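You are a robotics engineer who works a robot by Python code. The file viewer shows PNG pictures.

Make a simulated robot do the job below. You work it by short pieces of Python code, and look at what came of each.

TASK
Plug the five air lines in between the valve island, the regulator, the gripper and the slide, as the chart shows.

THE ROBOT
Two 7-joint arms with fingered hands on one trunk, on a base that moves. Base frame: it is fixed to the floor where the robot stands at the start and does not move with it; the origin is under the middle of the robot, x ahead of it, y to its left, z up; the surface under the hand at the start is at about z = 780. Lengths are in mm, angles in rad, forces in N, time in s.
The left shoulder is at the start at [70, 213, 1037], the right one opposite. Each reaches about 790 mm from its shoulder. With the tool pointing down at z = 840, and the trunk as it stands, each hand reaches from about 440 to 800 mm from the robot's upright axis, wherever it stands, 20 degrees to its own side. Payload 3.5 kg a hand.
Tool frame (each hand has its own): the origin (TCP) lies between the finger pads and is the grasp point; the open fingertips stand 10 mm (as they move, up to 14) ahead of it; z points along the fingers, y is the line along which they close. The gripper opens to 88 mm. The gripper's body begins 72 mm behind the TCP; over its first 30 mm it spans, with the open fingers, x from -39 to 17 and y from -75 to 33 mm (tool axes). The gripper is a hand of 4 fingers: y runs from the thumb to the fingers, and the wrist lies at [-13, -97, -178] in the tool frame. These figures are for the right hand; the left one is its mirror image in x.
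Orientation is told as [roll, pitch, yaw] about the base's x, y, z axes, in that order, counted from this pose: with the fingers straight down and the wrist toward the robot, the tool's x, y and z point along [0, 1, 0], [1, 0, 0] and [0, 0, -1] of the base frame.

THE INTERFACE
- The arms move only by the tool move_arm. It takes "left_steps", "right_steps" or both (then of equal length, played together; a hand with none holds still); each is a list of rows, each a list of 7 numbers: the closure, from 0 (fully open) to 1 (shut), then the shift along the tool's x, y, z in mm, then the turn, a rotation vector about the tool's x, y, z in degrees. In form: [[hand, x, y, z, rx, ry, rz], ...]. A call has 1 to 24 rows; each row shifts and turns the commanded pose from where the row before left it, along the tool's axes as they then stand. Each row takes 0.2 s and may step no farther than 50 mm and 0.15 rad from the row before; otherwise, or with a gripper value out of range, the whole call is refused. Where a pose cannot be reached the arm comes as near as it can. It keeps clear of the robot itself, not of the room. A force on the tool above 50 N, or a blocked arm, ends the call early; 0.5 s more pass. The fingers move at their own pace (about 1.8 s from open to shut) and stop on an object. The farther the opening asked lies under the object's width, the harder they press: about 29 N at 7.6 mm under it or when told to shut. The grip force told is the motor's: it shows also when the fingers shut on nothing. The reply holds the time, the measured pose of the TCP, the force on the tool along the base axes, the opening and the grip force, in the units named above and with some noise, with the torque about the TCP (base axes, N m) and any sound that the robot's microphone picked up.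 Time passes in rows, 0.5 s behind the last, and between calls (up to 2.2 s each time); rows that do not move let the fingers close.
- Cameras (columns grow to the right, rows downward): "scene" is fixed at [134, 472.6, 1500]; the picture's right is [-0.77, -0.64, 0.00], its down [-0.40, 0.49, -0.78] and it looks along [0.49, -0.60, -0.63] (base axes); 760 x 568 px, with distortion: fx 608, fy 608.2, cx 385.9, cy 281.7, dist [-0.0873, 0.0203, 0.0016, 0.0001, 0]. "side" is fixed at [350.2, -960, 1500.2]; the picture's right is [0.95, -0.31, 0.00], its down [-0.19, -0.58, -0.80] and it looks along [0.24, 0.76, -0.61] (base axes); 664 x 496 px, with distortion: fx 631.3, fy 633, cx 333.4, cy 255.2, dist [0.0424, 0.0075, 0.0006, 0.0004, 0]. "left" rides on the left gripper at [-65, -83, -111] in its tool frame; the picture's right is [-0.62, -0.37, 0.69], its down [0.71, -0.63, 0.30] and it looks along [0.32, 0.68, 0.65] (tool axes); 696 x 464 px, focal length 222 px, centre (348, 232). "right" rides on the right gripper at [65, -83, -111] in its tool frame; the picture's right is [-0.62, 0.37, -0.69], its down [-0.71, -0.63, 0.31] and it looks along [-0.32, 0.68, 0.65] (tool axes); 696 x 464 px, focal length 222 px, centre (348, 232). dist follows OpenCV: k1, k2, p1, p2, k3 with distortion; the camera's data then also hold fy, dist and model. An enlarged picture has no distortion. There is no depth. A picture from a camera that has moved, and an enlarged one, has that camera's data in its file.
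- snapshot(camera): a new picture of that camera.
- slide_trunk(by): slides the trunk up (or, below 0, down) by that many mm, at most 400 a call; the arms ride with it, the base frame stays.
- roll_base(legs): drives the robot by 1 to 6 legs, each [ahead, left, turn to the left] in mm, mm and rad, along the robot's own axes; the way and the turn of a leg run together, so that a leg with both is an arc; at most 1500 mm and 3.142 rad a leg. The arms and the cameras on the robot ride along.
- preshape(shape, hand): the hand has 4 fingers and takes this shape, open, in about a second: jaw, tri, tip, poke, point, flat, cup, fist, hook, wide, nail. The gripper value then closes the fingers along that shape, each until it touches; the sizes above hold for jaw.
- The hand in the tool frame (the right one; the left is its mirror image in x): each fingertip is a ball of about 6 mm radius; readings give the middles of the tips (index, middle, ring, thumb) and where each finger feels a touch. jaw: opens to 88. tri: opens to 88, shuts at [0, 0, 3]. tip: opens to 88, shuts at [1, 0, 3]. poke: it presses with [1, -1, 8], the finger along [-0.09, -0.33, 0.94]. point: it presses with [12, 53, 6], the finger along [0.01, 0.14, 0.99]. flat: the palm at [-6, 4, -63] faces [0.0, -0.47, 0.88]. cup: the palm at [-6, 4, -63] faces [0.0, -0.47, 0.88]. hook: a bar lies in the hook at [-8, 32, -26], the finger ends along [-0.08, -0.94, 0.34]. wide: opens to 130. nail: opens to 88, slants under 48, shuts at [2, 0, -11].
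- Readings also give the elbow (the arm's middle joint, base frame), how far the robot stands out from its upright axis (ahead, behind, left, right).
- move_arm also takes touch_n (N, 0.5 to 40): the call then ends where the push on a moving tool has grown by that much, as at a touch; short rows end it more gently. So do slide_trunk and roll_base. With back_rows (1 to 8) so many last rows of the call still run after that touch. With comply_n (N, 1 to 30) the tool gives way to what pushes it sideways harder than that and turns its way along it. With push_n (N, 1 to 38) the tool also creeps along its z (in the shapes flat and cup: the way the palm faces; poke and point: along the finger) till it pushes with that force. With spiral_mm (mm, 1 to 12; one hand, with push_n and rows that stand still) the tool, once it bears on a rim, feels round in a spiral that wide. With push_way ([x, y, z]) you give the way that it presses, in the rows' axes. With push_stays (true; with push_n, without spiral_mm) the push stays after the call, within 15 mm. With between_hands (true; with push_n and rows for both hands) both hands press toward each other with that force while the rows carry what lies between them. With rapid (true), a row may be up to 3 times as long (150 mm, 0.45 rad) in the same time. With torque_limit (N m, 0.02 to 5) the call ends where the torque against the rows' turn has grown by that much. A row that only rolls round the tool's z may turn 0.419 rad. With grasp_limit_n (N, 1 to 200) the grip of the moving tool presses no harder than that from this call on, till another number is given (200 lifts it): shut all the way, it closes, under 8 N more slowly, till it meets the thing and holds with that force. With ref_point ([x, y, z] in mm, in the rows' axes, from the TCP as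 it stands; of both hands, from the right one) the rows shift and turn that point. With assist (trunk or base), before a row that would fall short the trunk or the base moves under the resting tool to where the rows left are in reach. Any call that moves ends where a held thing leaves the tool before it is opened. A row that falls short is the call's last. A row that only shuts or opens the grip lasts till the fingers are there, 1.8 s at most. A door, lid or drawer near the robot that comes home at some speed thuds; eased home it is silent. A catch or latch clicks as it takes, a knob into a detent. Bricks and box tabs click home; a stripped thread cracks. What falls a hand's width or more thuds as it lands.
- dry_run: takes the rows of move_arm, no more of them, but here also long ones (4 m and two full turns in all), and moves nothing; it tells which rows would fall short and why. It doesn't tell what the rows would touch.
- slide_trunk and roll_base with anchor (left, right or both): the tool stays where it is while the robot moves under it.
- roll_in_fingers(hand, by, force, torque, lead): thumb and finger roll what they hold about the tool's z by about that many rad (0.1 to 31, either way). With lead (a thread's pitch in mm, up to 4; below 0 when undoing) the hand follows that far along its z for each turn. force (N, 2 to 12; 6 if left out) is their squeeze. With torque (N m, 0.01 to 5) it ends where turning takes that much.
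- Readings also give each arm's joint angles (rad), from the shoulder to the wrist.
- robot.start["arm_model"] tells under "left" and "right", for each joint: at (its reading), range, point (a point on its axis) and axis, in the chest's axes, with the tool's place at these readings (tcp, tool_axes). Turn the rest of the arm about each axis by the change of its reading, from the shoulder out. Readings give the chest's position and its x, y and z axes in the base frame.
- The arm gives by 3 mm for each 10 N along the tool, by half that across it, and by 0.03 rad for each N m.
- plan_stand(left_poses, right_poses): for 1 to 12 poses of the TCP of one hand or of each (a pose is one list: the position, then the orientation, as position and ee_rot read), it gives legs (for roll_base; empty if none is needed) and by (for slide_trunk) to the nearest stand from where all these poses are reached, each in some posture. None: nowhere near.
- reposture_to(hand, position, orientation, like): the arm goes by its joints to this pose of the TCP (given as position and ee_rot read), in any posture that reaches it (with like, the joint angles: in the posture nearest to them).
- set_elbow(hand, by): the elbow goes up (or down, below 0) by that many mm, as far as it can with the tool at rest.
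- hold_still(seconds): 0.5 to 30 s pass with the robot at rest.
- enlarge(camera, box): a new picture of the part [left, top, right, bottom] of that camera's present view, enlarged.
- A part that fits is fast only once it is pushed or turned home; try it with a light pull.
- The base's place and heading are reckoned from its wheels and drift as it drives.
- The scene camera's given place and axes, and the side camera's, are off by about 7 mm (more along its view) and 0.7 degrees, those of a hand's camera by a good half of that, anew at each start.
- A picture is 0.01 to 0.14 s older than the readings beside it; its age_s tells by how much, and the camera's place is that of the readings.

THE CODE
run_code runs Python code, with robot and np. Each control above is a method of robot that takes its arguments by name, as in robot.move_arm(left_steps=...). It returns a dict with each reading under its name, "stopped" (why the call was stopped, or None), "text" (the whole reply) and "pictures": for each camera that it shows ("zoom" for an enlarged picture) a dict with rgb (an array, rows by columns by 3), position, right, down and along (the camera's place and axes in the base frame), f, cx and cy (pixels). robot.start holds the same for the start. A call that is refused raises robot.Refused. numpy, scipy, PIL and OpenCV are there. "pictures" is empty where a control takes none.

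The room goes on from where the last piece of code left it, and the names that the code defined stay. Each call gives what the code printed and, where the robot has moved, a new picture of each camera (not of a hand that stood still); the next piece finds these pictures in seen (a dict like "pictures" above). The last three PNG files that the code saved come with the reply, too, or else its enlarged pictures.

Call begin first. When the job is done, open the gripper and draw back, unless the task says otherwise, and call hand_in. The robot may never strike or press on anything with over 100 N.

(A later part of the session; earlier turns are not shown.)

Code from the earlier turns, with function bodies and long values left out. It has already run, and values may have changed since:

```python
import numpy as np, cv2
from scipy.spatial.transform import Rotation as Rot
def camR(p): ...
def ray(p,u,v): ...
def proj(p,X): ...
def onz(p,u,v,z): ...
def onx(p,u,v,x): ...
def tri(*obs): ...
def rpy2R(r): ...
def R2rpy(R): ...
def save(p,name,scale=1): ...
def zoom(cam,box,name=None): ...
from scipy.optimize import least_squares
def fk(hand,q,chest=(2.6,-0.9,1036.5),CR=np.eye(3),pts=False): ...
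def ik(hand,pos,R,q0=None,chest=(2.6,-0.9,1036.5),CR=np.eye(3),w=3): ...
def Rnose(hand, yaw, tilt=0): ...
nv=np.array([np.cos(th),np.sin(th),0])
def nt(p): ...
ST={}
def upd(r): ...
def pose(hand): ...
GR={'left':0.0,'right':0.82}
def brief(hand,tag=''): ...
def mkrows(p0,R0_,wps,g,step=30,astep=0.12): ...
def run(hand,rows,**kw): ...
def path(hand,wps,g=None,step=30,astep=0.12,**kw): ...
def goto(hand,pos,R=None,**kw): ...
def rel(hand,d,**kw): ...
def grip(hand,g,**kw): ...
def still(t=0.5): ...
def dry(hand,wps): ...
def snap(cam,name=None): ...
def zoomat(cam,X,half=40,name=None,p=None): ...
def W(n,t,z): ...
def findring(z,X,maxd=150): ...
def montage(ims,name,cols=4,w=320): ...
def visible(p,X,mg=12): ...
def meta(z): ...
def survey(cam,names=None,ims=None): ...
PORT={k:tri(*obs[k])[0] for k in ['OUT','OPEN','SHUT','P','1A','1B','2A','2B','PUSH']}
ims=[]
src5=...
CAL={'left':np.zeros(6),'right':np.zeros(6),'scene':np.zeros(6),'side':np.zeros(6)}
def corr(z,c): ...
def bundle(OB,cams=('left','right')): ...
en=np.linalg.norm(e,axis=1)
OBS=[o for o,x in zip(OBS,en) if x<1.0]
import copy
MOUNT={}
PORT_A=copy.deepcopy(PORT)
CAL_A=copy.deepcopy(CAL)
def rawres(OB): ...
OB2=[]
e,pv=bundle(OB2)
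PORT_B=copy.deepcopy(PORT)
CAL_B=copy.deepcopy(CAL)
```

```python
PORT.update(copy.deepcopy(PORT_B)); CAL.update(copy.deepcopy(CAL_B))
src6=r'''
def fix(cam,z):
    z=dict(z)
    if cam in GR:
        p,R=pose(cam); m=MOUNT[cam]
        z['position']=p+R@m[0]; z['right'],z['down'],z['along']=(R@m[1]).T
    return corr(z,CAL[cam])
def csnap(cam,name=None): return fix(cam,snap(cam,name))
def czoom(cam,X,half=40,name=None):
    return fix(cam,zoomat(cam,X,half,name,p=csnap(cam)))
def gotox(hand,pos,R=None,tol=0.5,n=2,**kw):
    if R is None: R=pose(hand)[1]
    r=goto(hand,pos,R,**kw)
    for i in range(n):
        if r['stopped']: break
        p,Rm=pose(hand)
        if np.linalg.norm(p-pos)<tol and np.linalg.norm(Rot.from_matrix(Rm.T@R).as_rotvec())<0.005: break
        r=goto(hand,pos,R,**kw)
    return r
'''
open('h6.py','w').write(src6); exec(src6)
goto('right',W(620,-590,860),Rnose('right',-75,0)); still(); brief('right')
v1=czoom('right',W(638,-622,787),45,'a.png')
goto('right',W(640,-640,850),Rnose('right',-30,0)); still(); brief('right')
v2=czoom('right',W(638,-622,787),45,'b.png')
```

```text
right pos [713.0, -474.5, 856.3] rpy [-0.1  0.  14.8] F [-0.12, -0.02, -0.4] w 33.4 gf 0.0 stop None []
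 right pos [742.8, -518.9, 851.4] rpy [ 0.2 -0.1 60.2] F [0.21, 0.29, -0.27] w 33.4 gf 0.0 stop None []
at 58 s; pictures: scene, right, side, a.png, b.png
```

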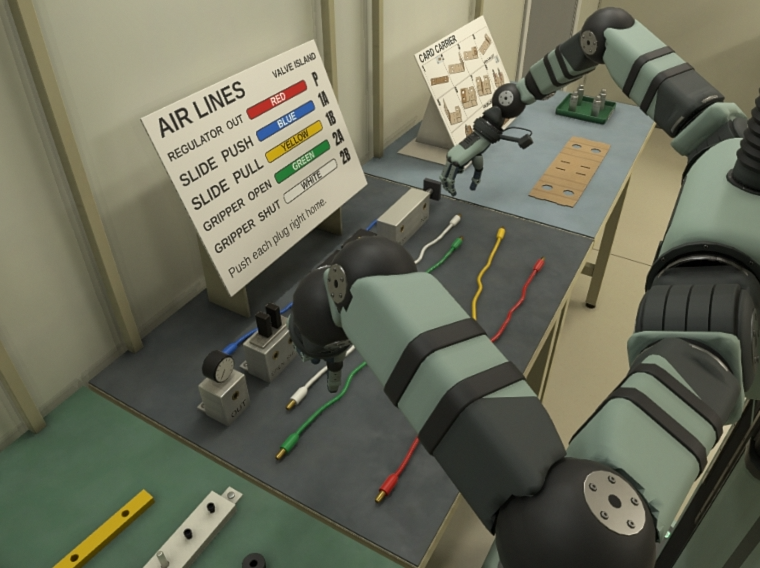

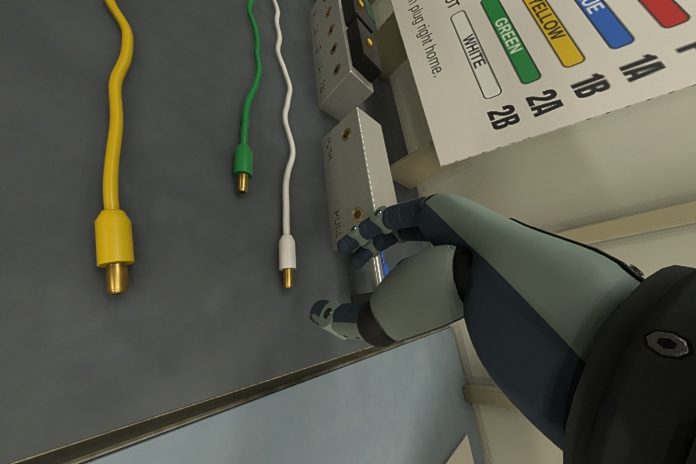

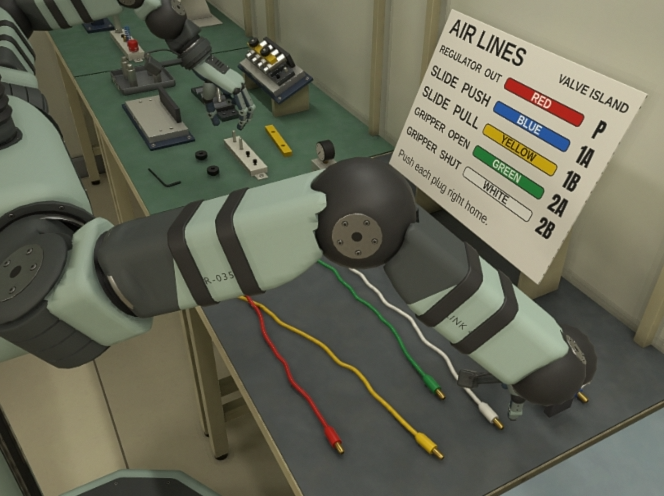

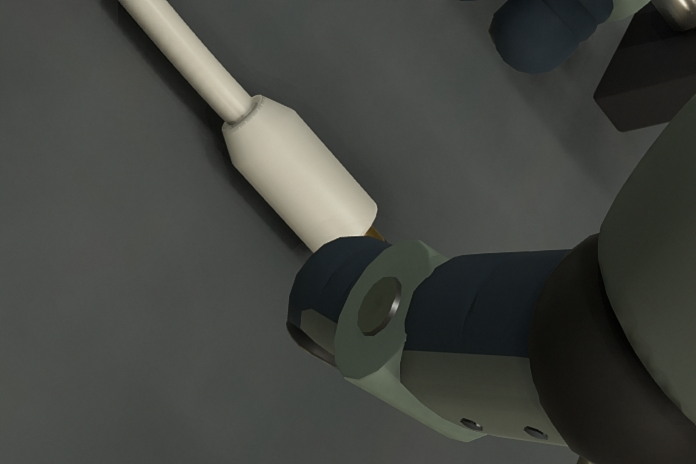

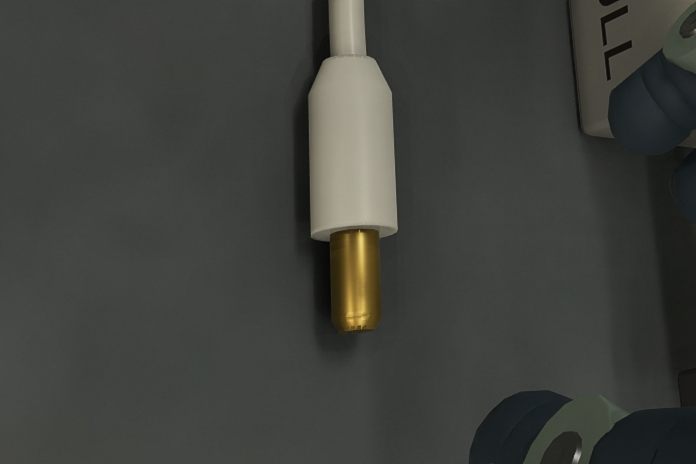

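```python
X,e=tri((v1,242,110),(v2,348,61)); print(X,nt(X),e)
z0=X[2]
A=onz(v2,348,61,z0); B=onz(v2,350.5,96,z0); C=onz(v2,354.5,234,z0); D=onz(v2,356,327,z0)
ax=(D-A)/np.linalg.norm(D-A); print('rear,cone,front,tip',[(P_-A)@ax for P_ in (A,B,C,D)],'yaw',np.degrees(np.arctan2(ax[1],ax[0])))
def wid(v,a,b,Pt):
    o,d1=ray(v,*a);o,d2=ray(v,*b); return np.linalg.norm(d1-d2)*np.linalg.norm(Pt-o)
print('body',wid(v2,(310.5,234),(398,232),C),wid(v2,(308,96),(392.5,96),B),'nose',wid(v2,(330.5,280),(380.5,279),(C+D)/2),'rear',wid(v2,(321,62),(376,61),A),'tube',wid(v2,(329,30),(365,29),A))
# ring size
z=czoom('right',PORT['PULL'],40,'a.png'); b=findring(z,PORT['PULL']); print(b)
```

```text
[ 732.299 -471.367  786.645] [ 639.322 -591.368  786.645] [0.2, 0.2]
rear,cone,front,tip [np.float64(0.0), np.float64(6.36664970462985), np.float64(30.387140546791084), np.float64(45.532579555377815)] yaw -80.08876835686851
body 14.025446647154073 14.082615297428488 nose 7.916145433412411 rear 9.253152582759114 tube 6.056251615308668
(np.float64(2.2651981933140406), ((352.1134338378906, 229.5043487548828), (62.89875411987305, 85.49337005615234), 16.259700775146484), np.float64(14.631042330316504), np.float64(0.9882893226176809))
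at 58 s; pictures: a.png
```

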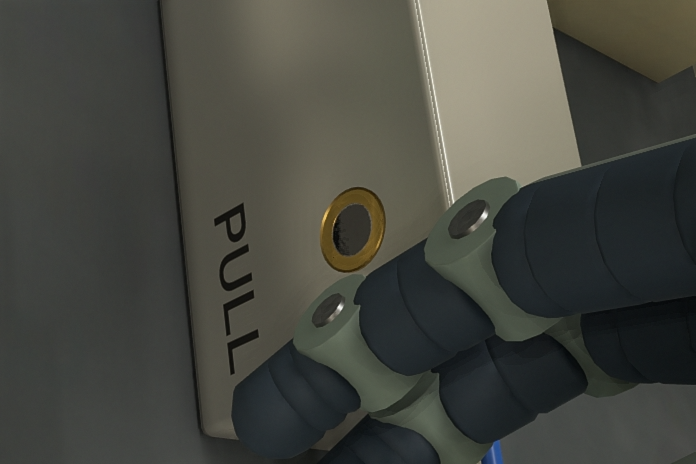

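```python
src7=r'''
NL=15.5
def masks(z,col):
    im=cv2.GaussianBlur(z['rgb'],(0,0),0.8); hsv=cv2.cvtColor(im,cv2.COLOR_RGB2HSV).astype(float)
    h,s,v=hsv[...,0]*2,hsv[...,1]/255,hsv[...,2]
    brass=(h>22)&(h<62)&(s>0.5)&(v>28)
    if col=='white': b=(s<0.36)&(v>WTH[0])&(h<75)
    elif col=='green': b=(h>95)&(h<165)&(s>0.5)&(v>25)
    elif col=='red': b=((h<16)|(h>340))&(s>0.55)&(v>35)
    elif col=='blue': b=(h>200)&(h<245)&(s>0.62)&(v>52)
    elif col=='yellow': b=(h>30)&(h<62)&(s>0.6)&(v>45)
    k=np.ones((3,3),np.uint8)
    return [cv2.morphologyEx(cv2.morphologyEx(m.astype(np.uint8),cv2.MORPH_OPEN,k),cv2.MORPH_CLOSE,np.ones((5,5),np.uint8)) for m in (b,brass)]
WTH=[92]
def sd_body(s,r): return np.maximum.reduce([r-7,s,-30-s,(r-7-(s+24)*(2.5/6))*0.923])
def sd_nose(s,r): return np.maximum.reduce([r-4,s-NL,-8-s,(r-4+(s-NL+2)*0.5)*0.894])
def sd_all(s,r): return np.minimum(sd_body(s,r),sd_nose(s,r))
def raysd(o,D,F,a,fn):
    w=o-F; b=D@a; den=np.maximum(1-b*b,0.02); tc=(b*(w@a)-D@w)/den
    T=tc[:,None]+np.linspace(-1,1,61)[None]*(9/np.sqrt(den))[:,None]
    P=w+T[...,None]*D[:,None]; s=P@a; r=np.linalg.norm(P-s[...,None]*a,axis=-1)
    return fn(s,r).min(1),s[:,30]
def rays(z,pts):
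    d=np.c_[(pts[:,0]-z['cx'])/z['f'],(pts[:,1]-z['cy'])/z.get('fy',z['f']),np.ones(len(pts))]@camR(z)
    return d/np.linalg.norm(d,axis=1)[:,None]
def edgepts(m):
    cs,_=cv2.findContours(m,cv2.RETR_EXTERNAL,cv2.CHAIN_APPROX_NONE); cs=[c[:,0] for c in cs if cv2.contourArea(c)>40]
    if not cs: return np.zeros((0,2))
    p=np.vstack(cs).astype(float); H,W_=m.shape
    return p[(p[:,0]>1)&(p[:,1]>1)&(p[:,0]<W_-2)&(p[:,1]<H-2)][::2]
def circ(F,a,s,r,n=40):
    u=np.cross(a,[0.1,0.2,1]);u/=np.linalg.norm(u);v=np.cross(a,u);t=np.linspace(0,2*np.pi,n)
    return F+s*a+r*(np.cos(t)[:,None]*u+np.sin(t)[:,None]*v)
def drawplug(z,F,a,im=None,c=(255,0,255)):
    im=z['rgb'].copy() if im is None else im
    for prof in ([(-30,4.5),(-24,7),(0,7)],[(0,4),(NL-2,4),(NL,3)]):
        uv=proj(z,np.vstack([circ(F,a,s,r) for s,r in prof]))
        cv2.polylines(im,[(cv2.convexHull(uv.astype(np.float32))*16).astype(np.int32)],True,c,1,cv2.LINE_AA,4)
    return im
def fitplug(views,col,model,x0,prior,gates=(7,4,2,1.2),name=None):
    # model(x,view index)->(F,a)
    data=[]
    for i,z in enumerate(views):
        mb,mn=masks(z,col)
        for m,fn in ([(mb|mn,sd_all)] if col=='yellow' else [(mb,sd_body),(mn,sd_nose)]):
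            p=edgepts(m)
            if len(p): data.append((i,p,rays(z,p),fn))
    x=np.array(x0,float)
    for gate in gates:
        sel=[]
        for i,p,D,fn in data:
            F,a=model(x,i); d,s=raysd(views[i]['position'],D,F,a,fn); k=(np.abs(d)<gate)&(s>-28)
            if k.any(): sel.append((i,p[k],D[k],fn))
        def res(x):
            out=[]
            for i,p,D,fn in sel:
                F,a=model(x,i); d=raysd(views[i]['position'],D,F,a,fn)[0]+0.08
                c=np.where(d>0,gate*0.4,gate*0.2); out.append(np.sign(d)*c*np.sqrt(np.log1p((d/c)**2))/0.6)
            return np.concatenate(out+[(x-np.array(x0))/np.array(prior)])
        s_=least_squares(res,x,x_scale=np.array(prior),diff_step=None,max_nfev=25); x=s_.x
    ims=[drawplug(z,*model(x,i)) for i,z in enumerate(views)]; ng=0
    for i,p,D,fn in sel:
        d=raysd(views[i]['position'],D,*model(x,i),fn)[0]
        for q,dd in zip(p,d):
            ims[i][int(q[1]),int(q[0])]=(0,255,255) if abs(dd)<0.4 else (255,0,0)
        ng+=(np.abs(d)<0.4).sum()
    if name: save(np.hstack([cv2.copyMakeBorder(im,0,max(j.shape[0] for j in ims)-im.shape[0],0,0,0) for im in ims]),name)
    return x,int(ng)
def dirv(yaw,pitch=0):
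    y,p=np.radians([yaw,pitch]); return np.array([np.cos(y)*np.cos(p),np.sin(y)*np.cos(p),np.sin(p)])
def fit_table(views,col,F0,yaw0,name=None,zp=0.3,pp=0.7,**kw):
    x,ng=fitplug(views,col,lambda x,i:(x[:3],dirv(x[3],x[4])),[F0[0],F0[1],F0[2],yaw0,0],[10,10,zp,15,pp],name=name,**kw)
    print(col,'F',x[:3],'nt',nt(x[:3]),'yaw %.1f pitch %.1f'%(x[3],x[4]),'good',ng); return x
'''
open('h7.py','w').write(src7); exec(src7)
WTH[0]=85
xw=fit_table([v1,v2],'white',C,-80,'a.png',zp=2)
```

```text
white F [ 737.409 -501.274  786.769] nt [ 639.161 -621.708  786.769] yaw -80.1 pitch -0.1 good 416
at 58 s; pictures: a.png
```

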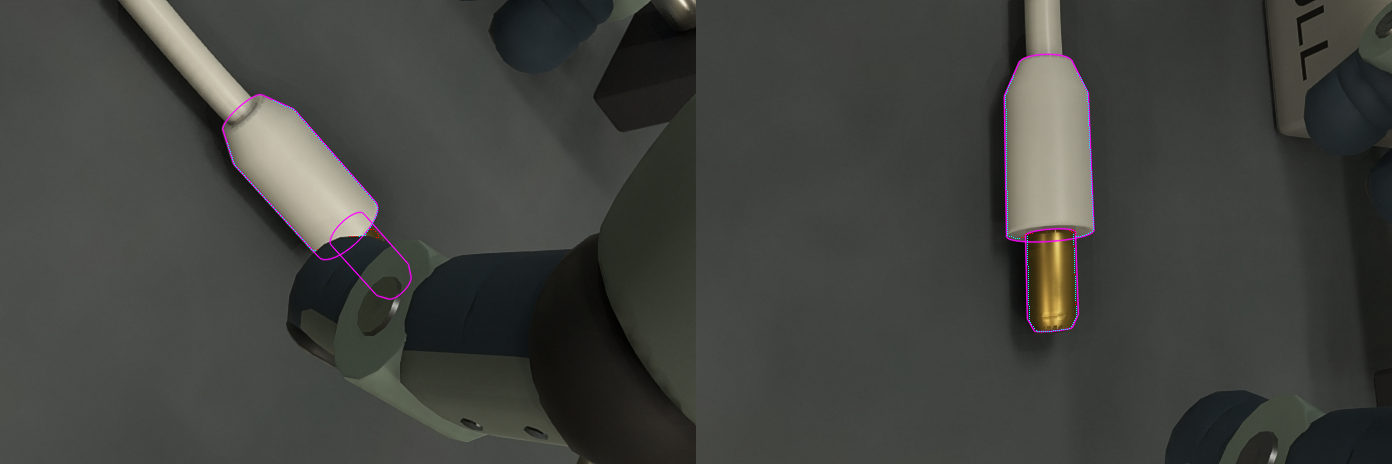

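```python
TILT=12; BACK=15.5
def grasp_pose(hand,x,tilt=TILT,back=BACK,dz=0.8):
    R=Rnose(hand,x[3],tilt); G=x[:3]-back*dirv(x[3],x[4])+np.array([0,0,dz]); return G-3*R[:,2],R
p,R=grasp_pose('right',xw)
goto('right',p+[0,0,60],R,g=0.66); gotox('right',p+[0,0,14],R); brief('right'); print(p, ST['right_fingertips'])
v=czoom('right',xw[:3]-10*dirv(xw[3]),50); save(drawplug(v,xw[:3],dirv(xw[3])),'a.png')
goto('right',p+[0,0,0.5],R,step=3,touch_n=2.5); brief('right'); print(ST['text'])
v=czoom('right',xw[:3]-10*dirv(xw[3]),50); save(drawplug(v,xw[:3],dirv(xw[3])),'b.png')
```

```text
right pos [734.6, -486.3, 805.2] rpy [-12.   -0.2   9.8] F [0.3, 0.2, 0.4] w 28.7 gf 0.1 stop None []
[ 734.643 -485.389  790.541] [[7.1, 21.1, 3.6], [-6.7, 20.8, 3.5], [-20.5, -6.6, -46.0], [0.0, -21.3, 3.3]]
STOPPED stopped in row 5 (right hand): the force on the tool changed by as much as was asked; the commanded pose now lies on the row's line, as far along as the tool got
 right pos [736.3, -484.7, 790.6] rpy [-12.   -0.3   9.8] F [0.8, -0.1, 0.5] w 28.7 gf 0.1 stop stopped in row 5 (right hand): the force on the tool changed by as much as was asked; the commanded pose now lies on the row's line, as far along as the tool got ['right_touch: [[10.8, 21.0, 9.4], -, -, -]']
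time: 63.8
left_position: [508.2, 131.1, 977.9]
left_ee_rot: [0.005, -0.003, -0.526]
left_wrist_force: [-0.4, 0.1, -0.4]
left_moment: [0.01, 0.01, -0.03]
left_grip_width: 34.7
left_grasp_force: 0.1
left_shape: tri
left_fingertips: [[-7.0, 23.7, 2.8], [6.8, 23.5, 3.1], [21.5, -6.1, -46.6], [0.0, -24.3, 1.3]]
left_joint angles: [2.738, 1.396, 0.714, 2.042, 1.093, -0.312, -1.529]
left_elbow: [168.8, 252.3, 1158.9]
right_position: [736.3, -484.7, 790.6]
right_ee_rot: [-0.21, -0.006, 0.171]
right_wrist_force: [0.8, -0.1, 0.5]
right_moment: [-0.01, -0.07, 0.01]
right_grip_width: 28.7
right_grasp_force: 0.1
right_shape: tri
right_fingertips: [[7.1, 21.1, 3.6], [-6.7, 20.8, 3.5], [-20.5, -6.6, -46.0], [0.0, -21.3, 3.3]]
right_touch: [[10.8, 21.0, 9.4], -, -, -]
right_joint angles: [2.108, 0.024, -0.283, 1.798, -0.122, 0.354, -0.159]
right_elbow: [510.0, -429.7, 1232.5]
right joints allow a turn about the tool's z of: [2.793, -2.443]
trunk travel left (down, up): [-668.0, 172.0]
robot x, y, heading: [141.7, -259.9, 0.18]
stands out: [600.0, 265.0, 571.0, 352.0]
chest position: [141.8, -258.7, 1104.5]
chest axes: [[0.9851, 0.1717, -0.0027], [-0.1717, 0.9851, -0.001], [0.0025, 0.0014, 1.0]]
stopped in row 5 (right hand): the force on the tool changed by as much as was asked; the commanded pose now lies on the row's line, as far along as the tool got
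at 64 s; pictures: scene, right, side, a.png, b.png
```

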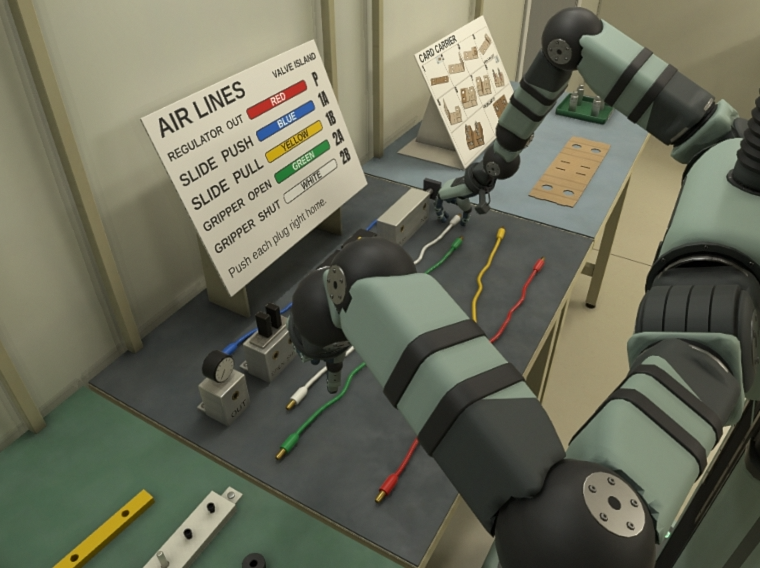

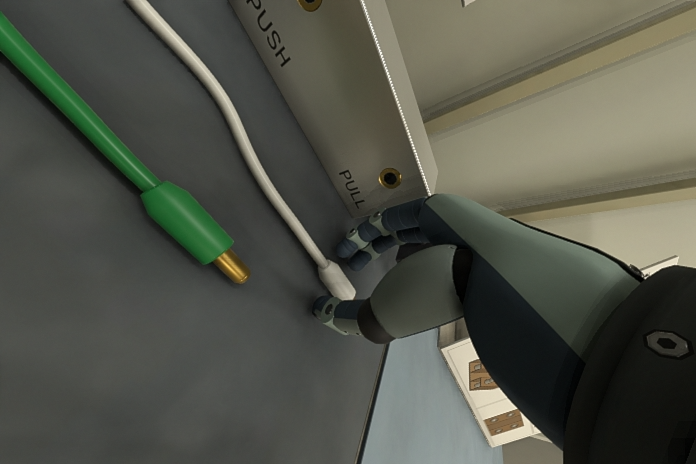

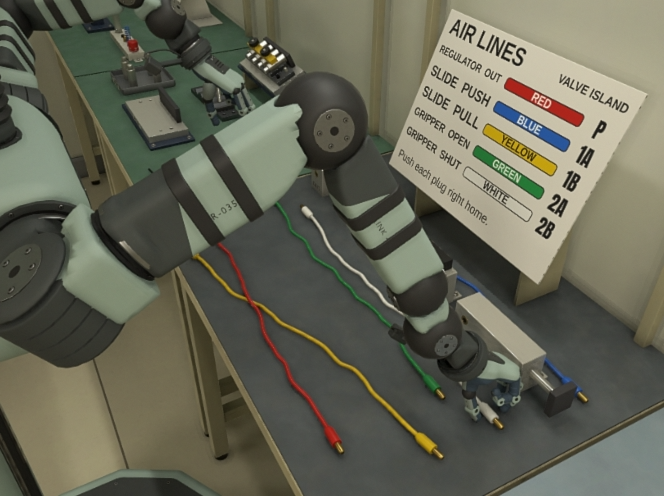

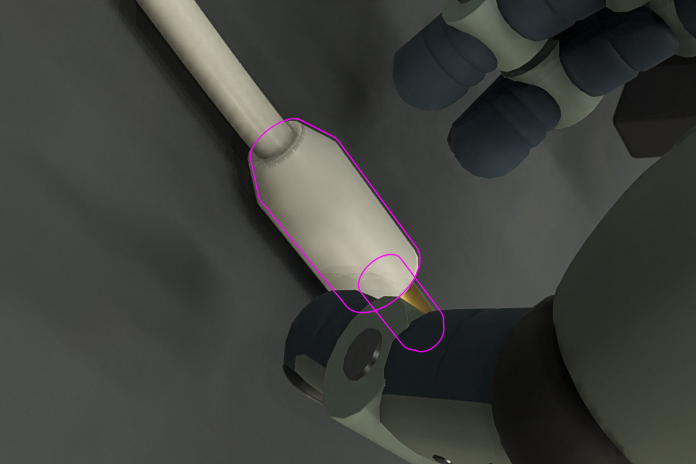

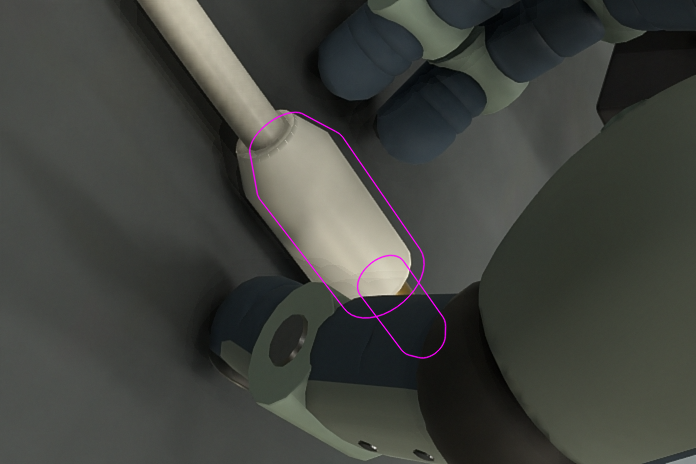

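```python
rel('right',np.array([0,0,0.7])-2*nv*0.8); brief('right')
grip('right',1.0); brief('right'); print(ST['right_fingertips'])
va=czoom('right',pose('right')[0],50,'a.png')
rel('right',[0,0,45],step=10); still(); brief('right'); print(ST['right_fingertips'])
vb=czoom('right',pose('right')[0],50,'b.png')
vs=zoomat('side',pose('right')[0]+np.array([0,16,0]),42,'c.png')
```

```text
right pos [733.6, -486.4, 792.7] rpy [-11.9  -0.2   9.8] F [-0.4, 1.1, 0.8] w 29.0 gf 0.1 stop None []
 right pos [733.9, -486.0, 793.4] rpy [-12.   -0.3   9.8] F [0.02, -0.09, 0.6] w 4.6 gf 28.3 stop None ['right_touch: [[7.0, 7.5, 3.4], [-7.7, 6.3, 5.6], -, [-0.3, -6.7, 2.7]]']
[[8.5, 8.7, 3.1], [-6.9, 9.2, 3.3], [-20.9, -5.6, -50.1], [-0.4, -9.7, 1.7]]
STOPPED stopped in row 5 (right hand): the held thing left the tool; the commanded pose is now the measured one
 right pos [733.5, -486.8, 817.9] rpy [-12.   -0.2   9.8] F [-0.1, 0.07, 0.34] w 0.0 gf 28.9 stop None []
[[7.4, -0.3, 1.7], [-7.7, -6.2, -1.2], [-21.0, -6.2, -48.8], [1.2, 9.3, -2.8]]
at 68 s; pictures: scene, right, side, a.png, b.png, c.png
```

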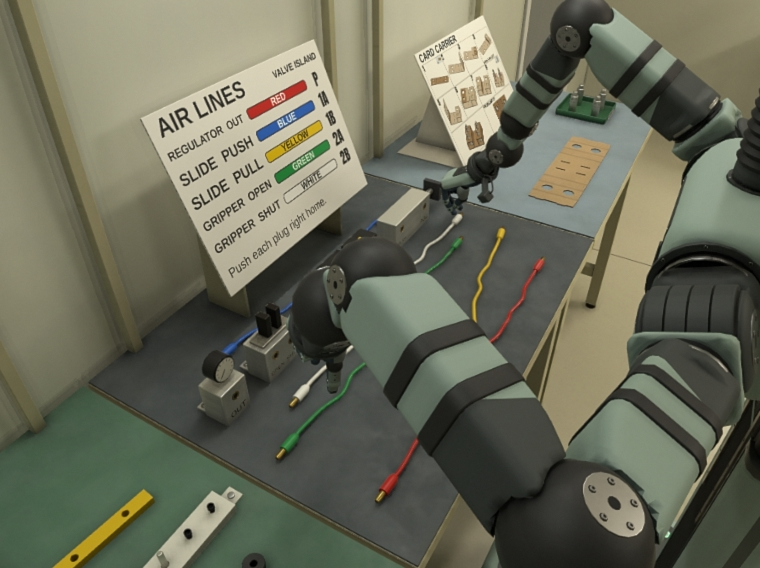

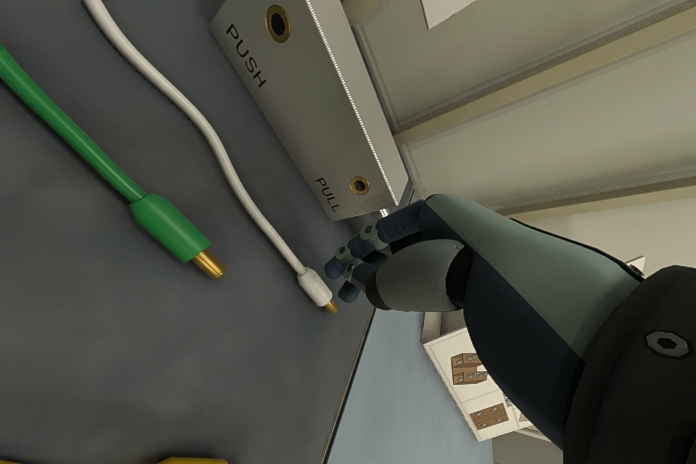

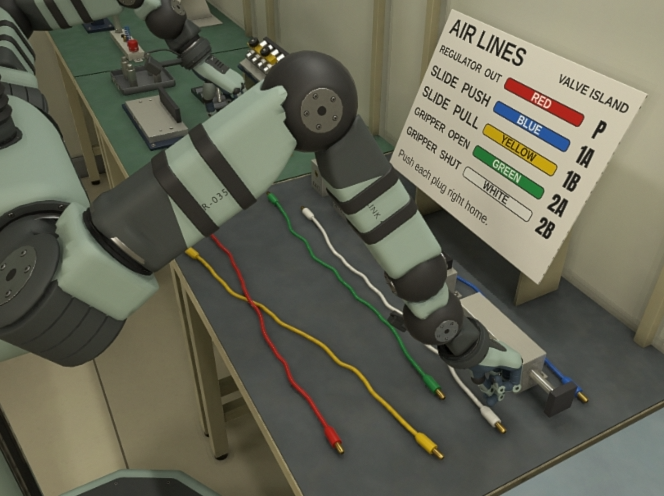

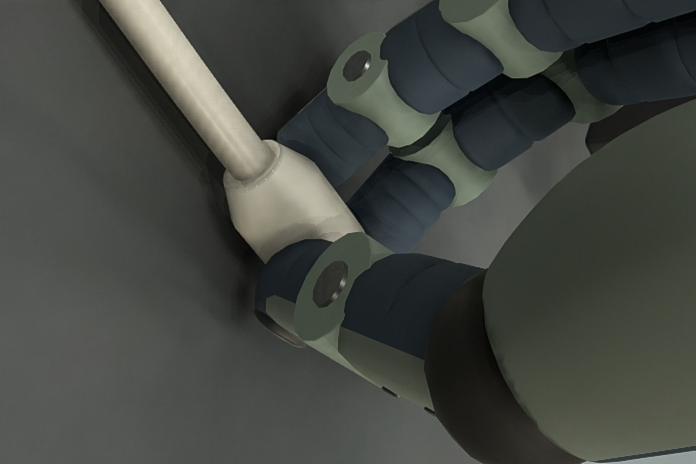

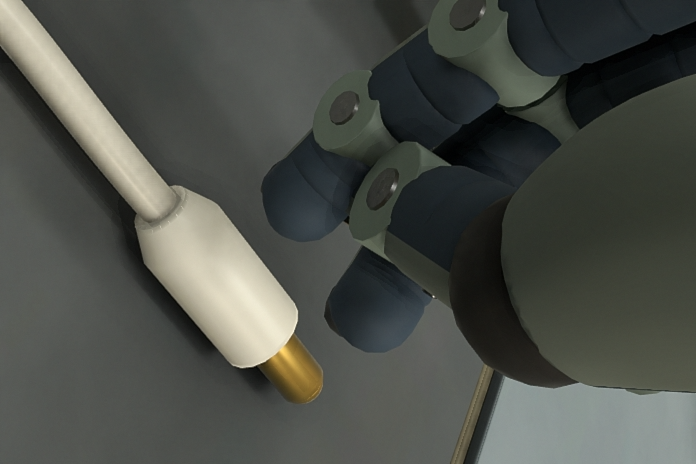

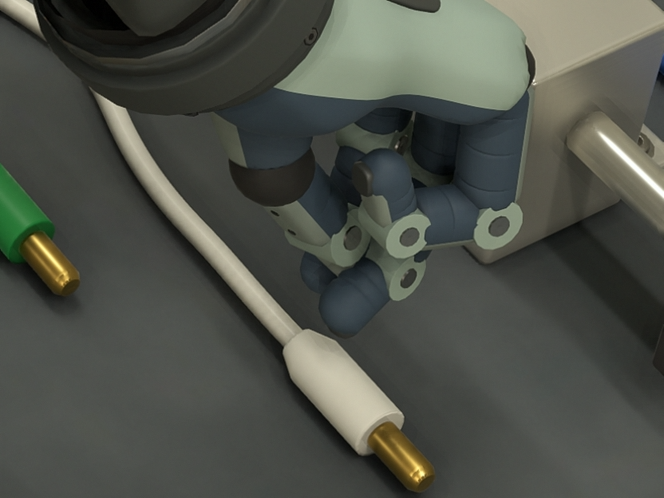

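```python
grip('right',0.66)
goto('right',W(600,-380,900),Rnose('right',-20,20)); still()
ca=czoom('right',PORT['2B']+np.array([15,0,25]),50,'a.png')
goto('right',W(610,-470,900),Rnose('right',-40,15)); still()
cb=czoom('right',PORT['2B']+np.array([15,0,25]),42,'b.png')
```

```text
at 74 s; pictures: scene, right, side, a.png, b.png
```

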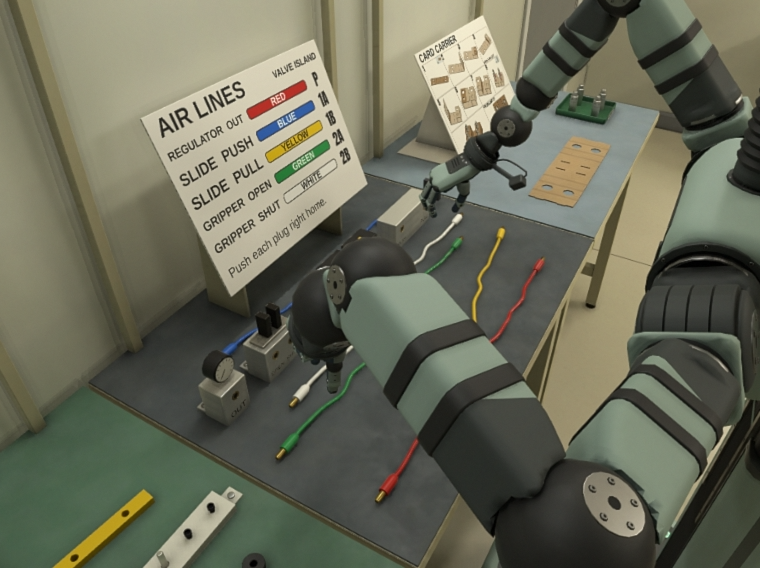

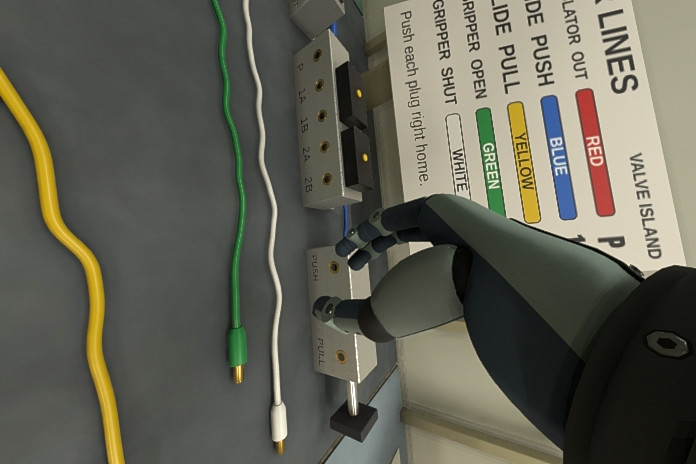

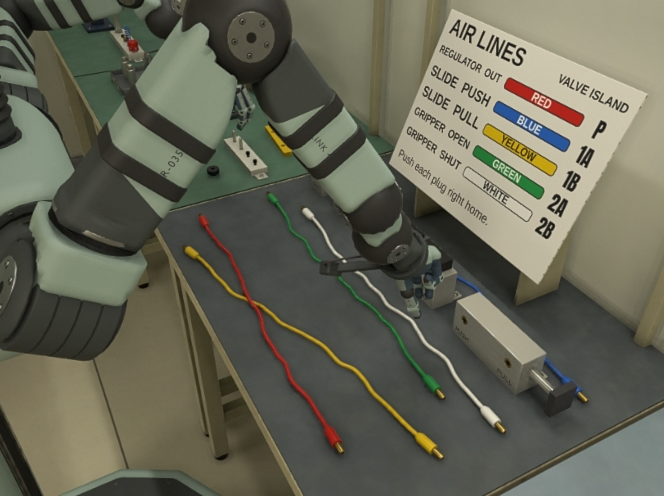

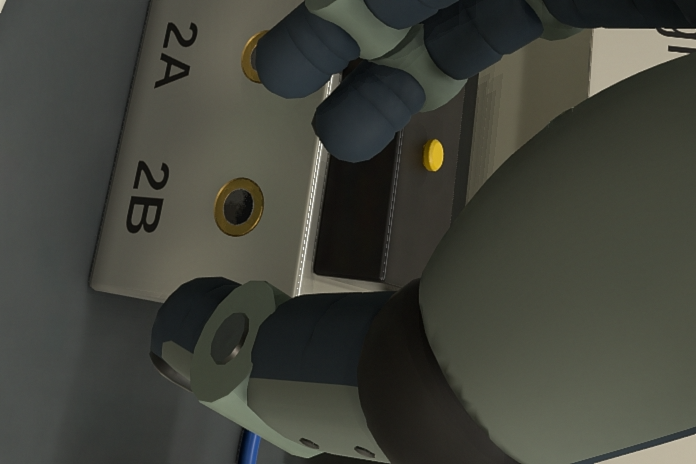

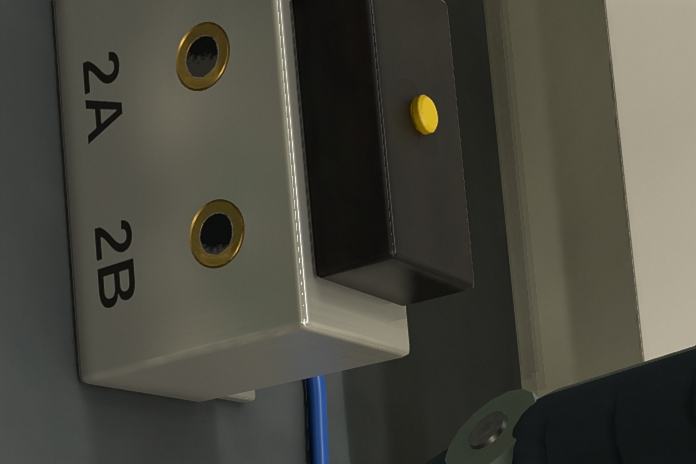

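```python
for n,a,b in [('coil bottom',(314,273),(318,277)),('coil top',(383,280),(394,256)),('block bottom',(90,290),(80,381)),('2B',(239,207),(217,233))]:
    X,e=tri((ca,*a),(cb,*b)); print(n,nt(X)-nt(PORT['2B']),e)
def onn(p,u,v,n):
    o,d=ray(p,u,v); return o+d*(n-o@nv)/(d@nv)
print('block top',nt(onn(cb,304,324,697.5))-nt(PORT['2B']))
goto('right',W(560,-560,900),Rnose('right',-80,0))
upd(robot.preshape(shape='tip',hand='right')); grip('right',0.82); print(ST['right_fingertips'],ST['right_grip_width'])
still()
s1=zoomat('side',pose('right')[0]+np.array([0,16,25]),45,'a.png')
s2=zoomat('scene',pose('right')[0]+np.array([0,16,25]),48,'b.png')
```

```text
coil bottom [  2.628 -14.117  24.305] [0.1, 0.1]
coil top [  3.659 -13.718  42.217] [0.2, 0.2]
block bottom [ -5.677 -25.848 -37.021] [0.5, 0.5]
2B [-3.935 -1.045  3.981] [0.2, 0.2]
block top [  0.268 -23.873  21.182]
[[-0.9, 12.0, 2.1], [-6.4, -4.0, -39.9], [-20.8, -6.6, -47.8], [-0.1, -12.7, 2.5]] 14.1
at 79 s; pictures: scene, right, side, a.png, b.png
```

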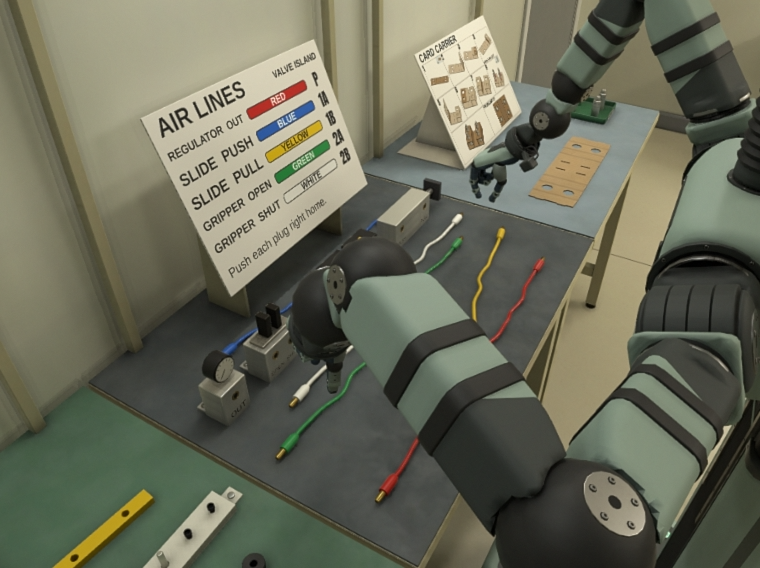

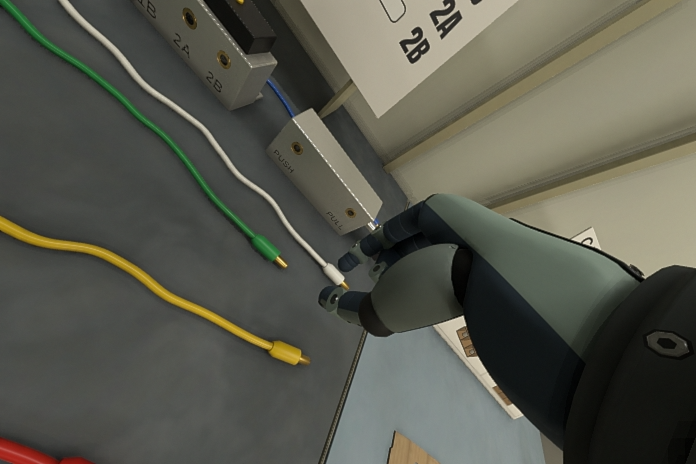

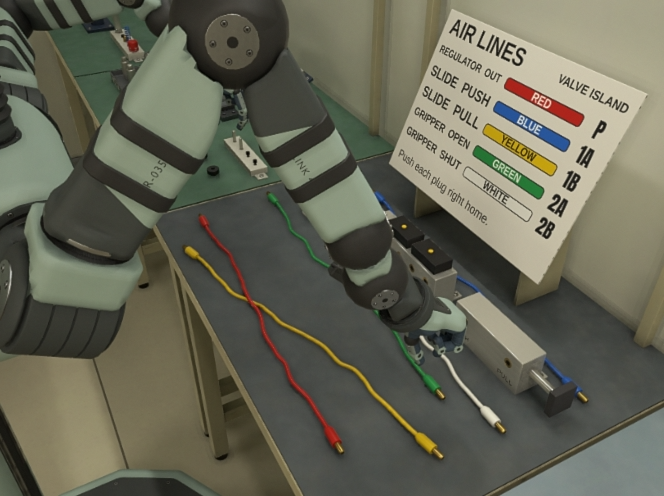

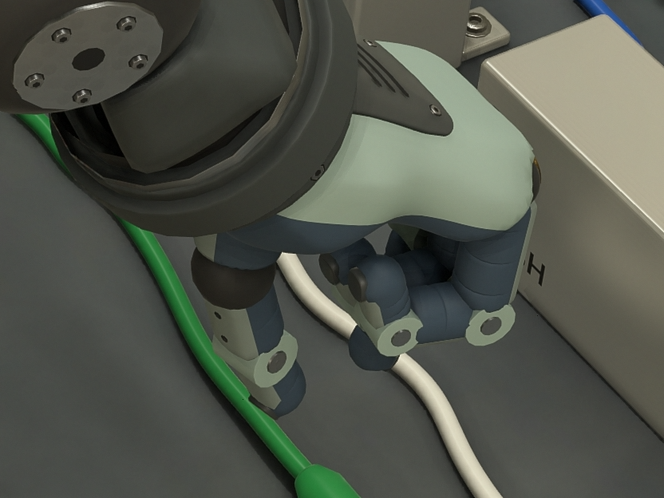

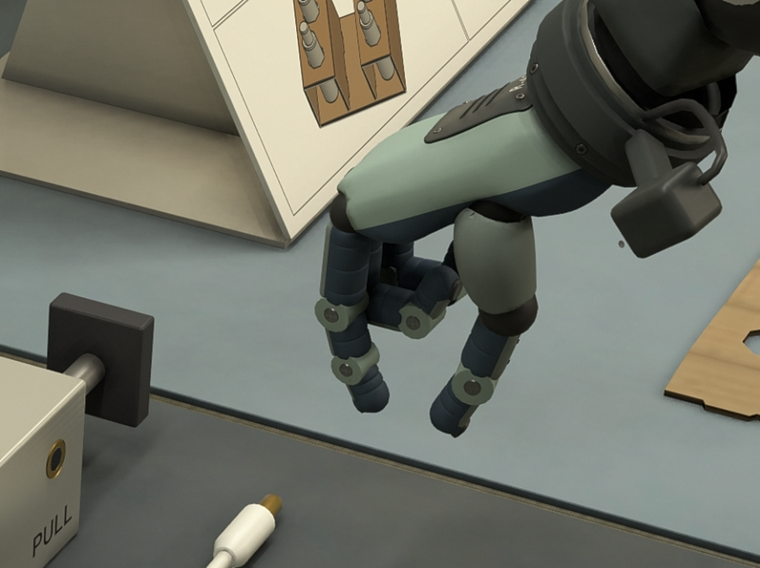

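```python
ZA=786.7
def look(hand,col,F0,yaw0,name='a.png',half=45,**kw):
    still(); v=czoom(hand,np.array(F0)-8*dirv(yaw0),half)
    return fit_table([v],col,[F0[0],F0[1],ZA],yaw0,name,**kw)
grip('right',0.66)
F0=xw[:3]+9*dirv(-80)
goto('right',F0+W(15,10,50),Rnose('right',-80,25))
xw=look('right','white',F0,-80)
```

```text
white F [ 735.011 -507.385  786.675] nt [ 635.738 -627.31   786.675] yaw -79.8 pitch -0.5 good 230
at 82 s; pictures: scene, right, side, a.png
```

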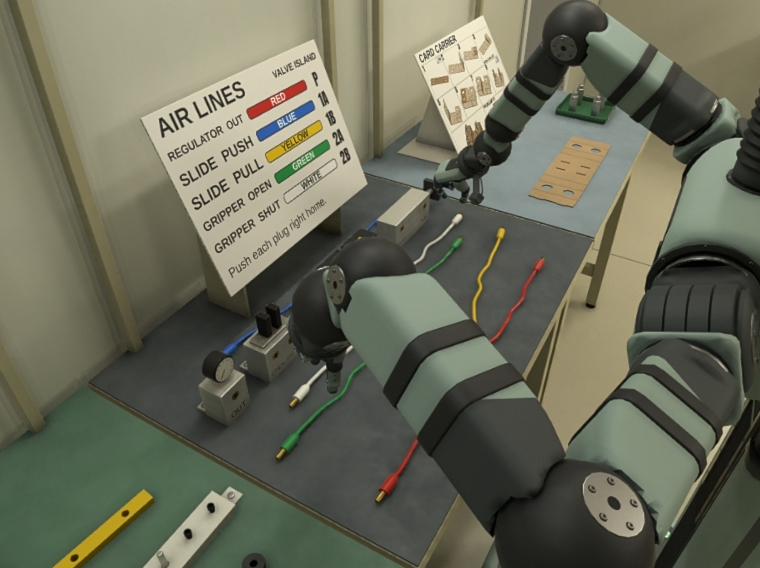

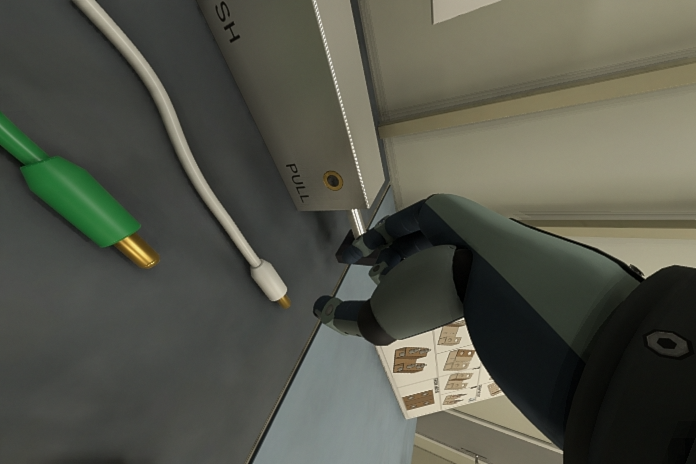

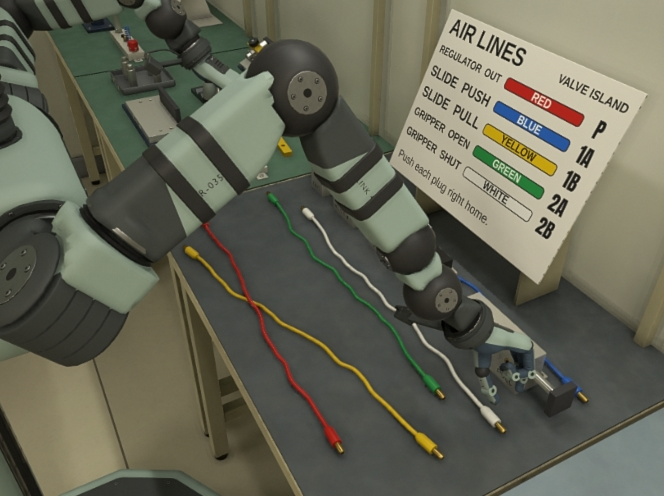

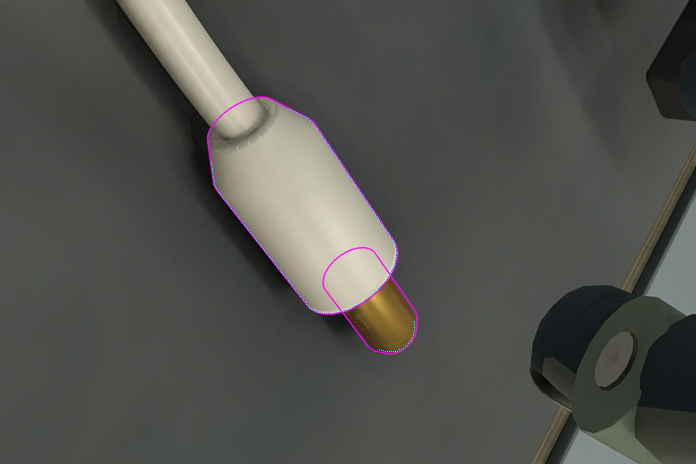

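```python
def touches(hand): return [l for l in ST['text'].split('\n') if hand+'_touch' in l]
p,R=grasp_pose('right',xw,tilt=25,back=15,dz=0)
goto('right',p+[0,0,30],R); gotox('right',p+[0,0,12],R); brief('right'); print(p)
xw=look('right','white',xw[:3],xw[3],'a.png',half=50)
p,R=grasp_pose('right',xw,tilt=25,back=15,dz=0)
goto('right',p+[0,0,-4],R,step=2,touch_n=3); brief('right'); print(p)
dn=list(map(float,pose('right')[1].T@np.array([0,0,-1.])))
run('right',[[1.0,0,0,0,0,0,0]]*6,push_n=3,push_way=dn,grasp_limit_n=12); brief('right'); print(ST['right_fingertips'])
va=czoom('right',pose('right')[0],50,'b.png')
```

```text
right pos [733.6, -492.8, 802.4] rpy [-25.2  -0.1  10.3] F [-0.5, 0.0, 0.3] w 29.4 gf 0.1 stop None []
[ 732.13  -491.375  789.528]
white F [ 736.636 -507.787  786.545] nt [ 637.269 -627.988  786.545] yaw -80.4 pitch 0.1 good 154
STOPPED stopped in row 9 (right hand): the force on the tool changed by as much as was asked; the commanded pose now lies on the row's line, as far along as the tool got
 right pos [734.7, -489.9, 789.4] rpy [-25.3  -0.2   9.9] F [0.4, -1.1, 1.9] w 30.1 gf 0.0 stop stopped in row 9 (right hand): the force on the tool changed by as much as was asked; the commanded pose now lies on the row's line, as far along as the tool got ['right_touch: [[1.9, 22.9, 9.5], -, -, -]']
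[ 733.913 -491.749  789.234]
 right pos [734.9, -490.2, 789.5] rpy [-25.3  -0.3   9.9] F [1.08, -0.16, 2.71] w 9.9 gf 12.0 stop None ['right_touch: [[2.4, 6.4, 4.1], -, -, [0.9, -7.7, 3.3]]']
[[0.8, 7.6, 2.7], [-7.2, -2.9, -47.7], [-20.3, -6.0, -53.9], [0.2, -11.8, 2.3]]
at 90 s; pictures: scene, right, side, a.png, b.png
```

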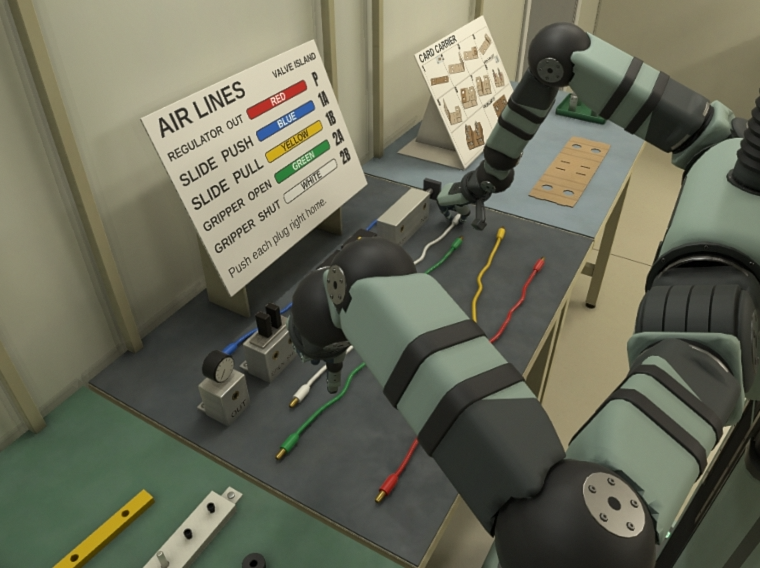

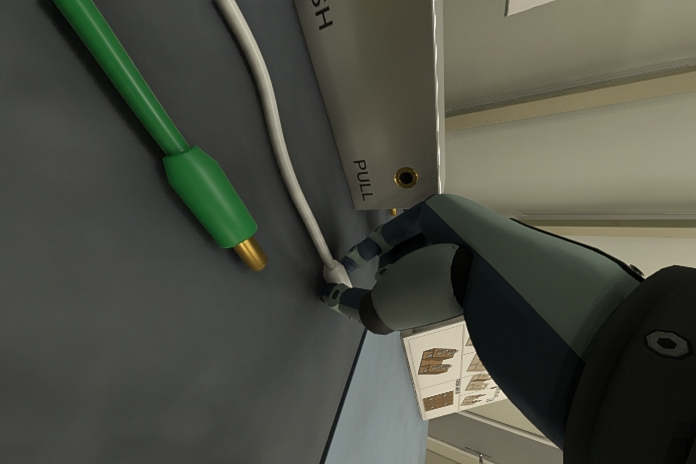

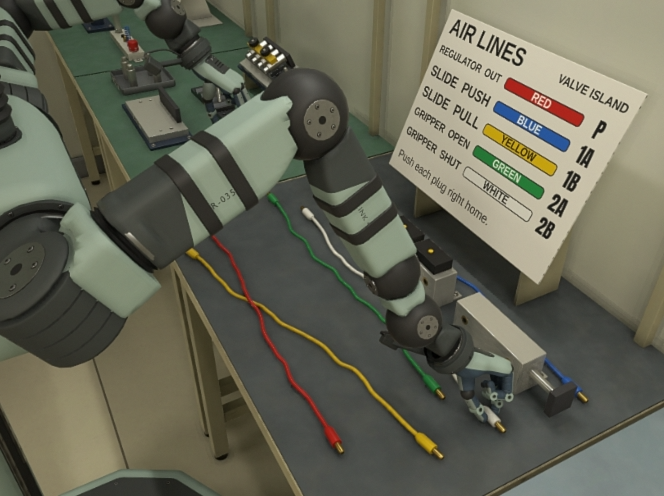

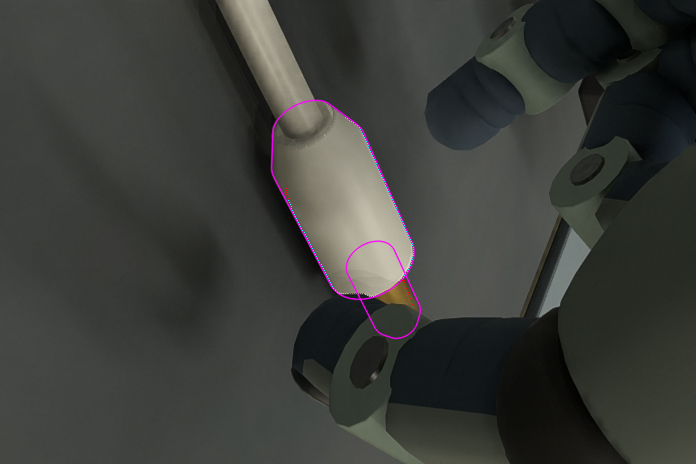

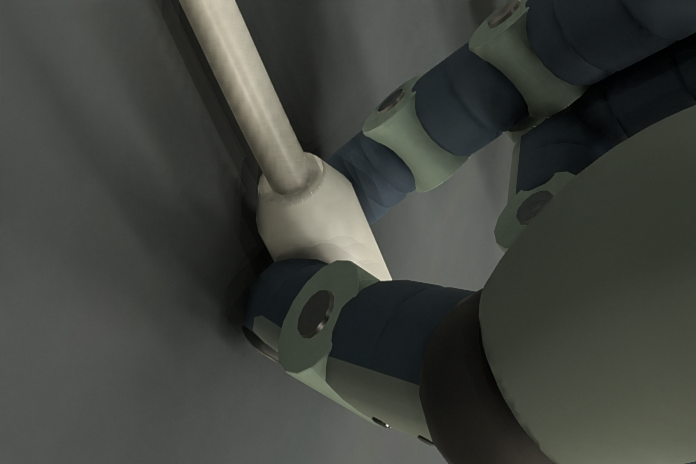

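```python
rel('right',[0,0,48],step=6); still(); brief('right'); print(ST['right_fingertips'])
vb=czoom('right',pose('right')[0],50,'a.png')
vs=zoomat('side',pose('right')[0]+np.array([0,16,0]),42,'b.png')
vs2=zoomat('scene',pose('right')[0]+np.array([0,16,0]),48,'c.png')
```

```text
right pos [734.7, -492.1, 836.5] rpy [-25.3  -0.2   9.9] F [-0.04, 0.67, -0.15] w 8.9 gf 5.4 stop None ['right_touch: [[0.2, 4.7, 3.6], -, -, [0.9, -7.9, 2.9]]']
[[0.9, 9.3, 2.5], [-6.8, -1.4, -48.9], [-20.8, -4.5, -54.0], [-0.1, -12.9, 2.4]]
at 93 s; pictures: scene, right, side, a.png, b.png, c.png
```

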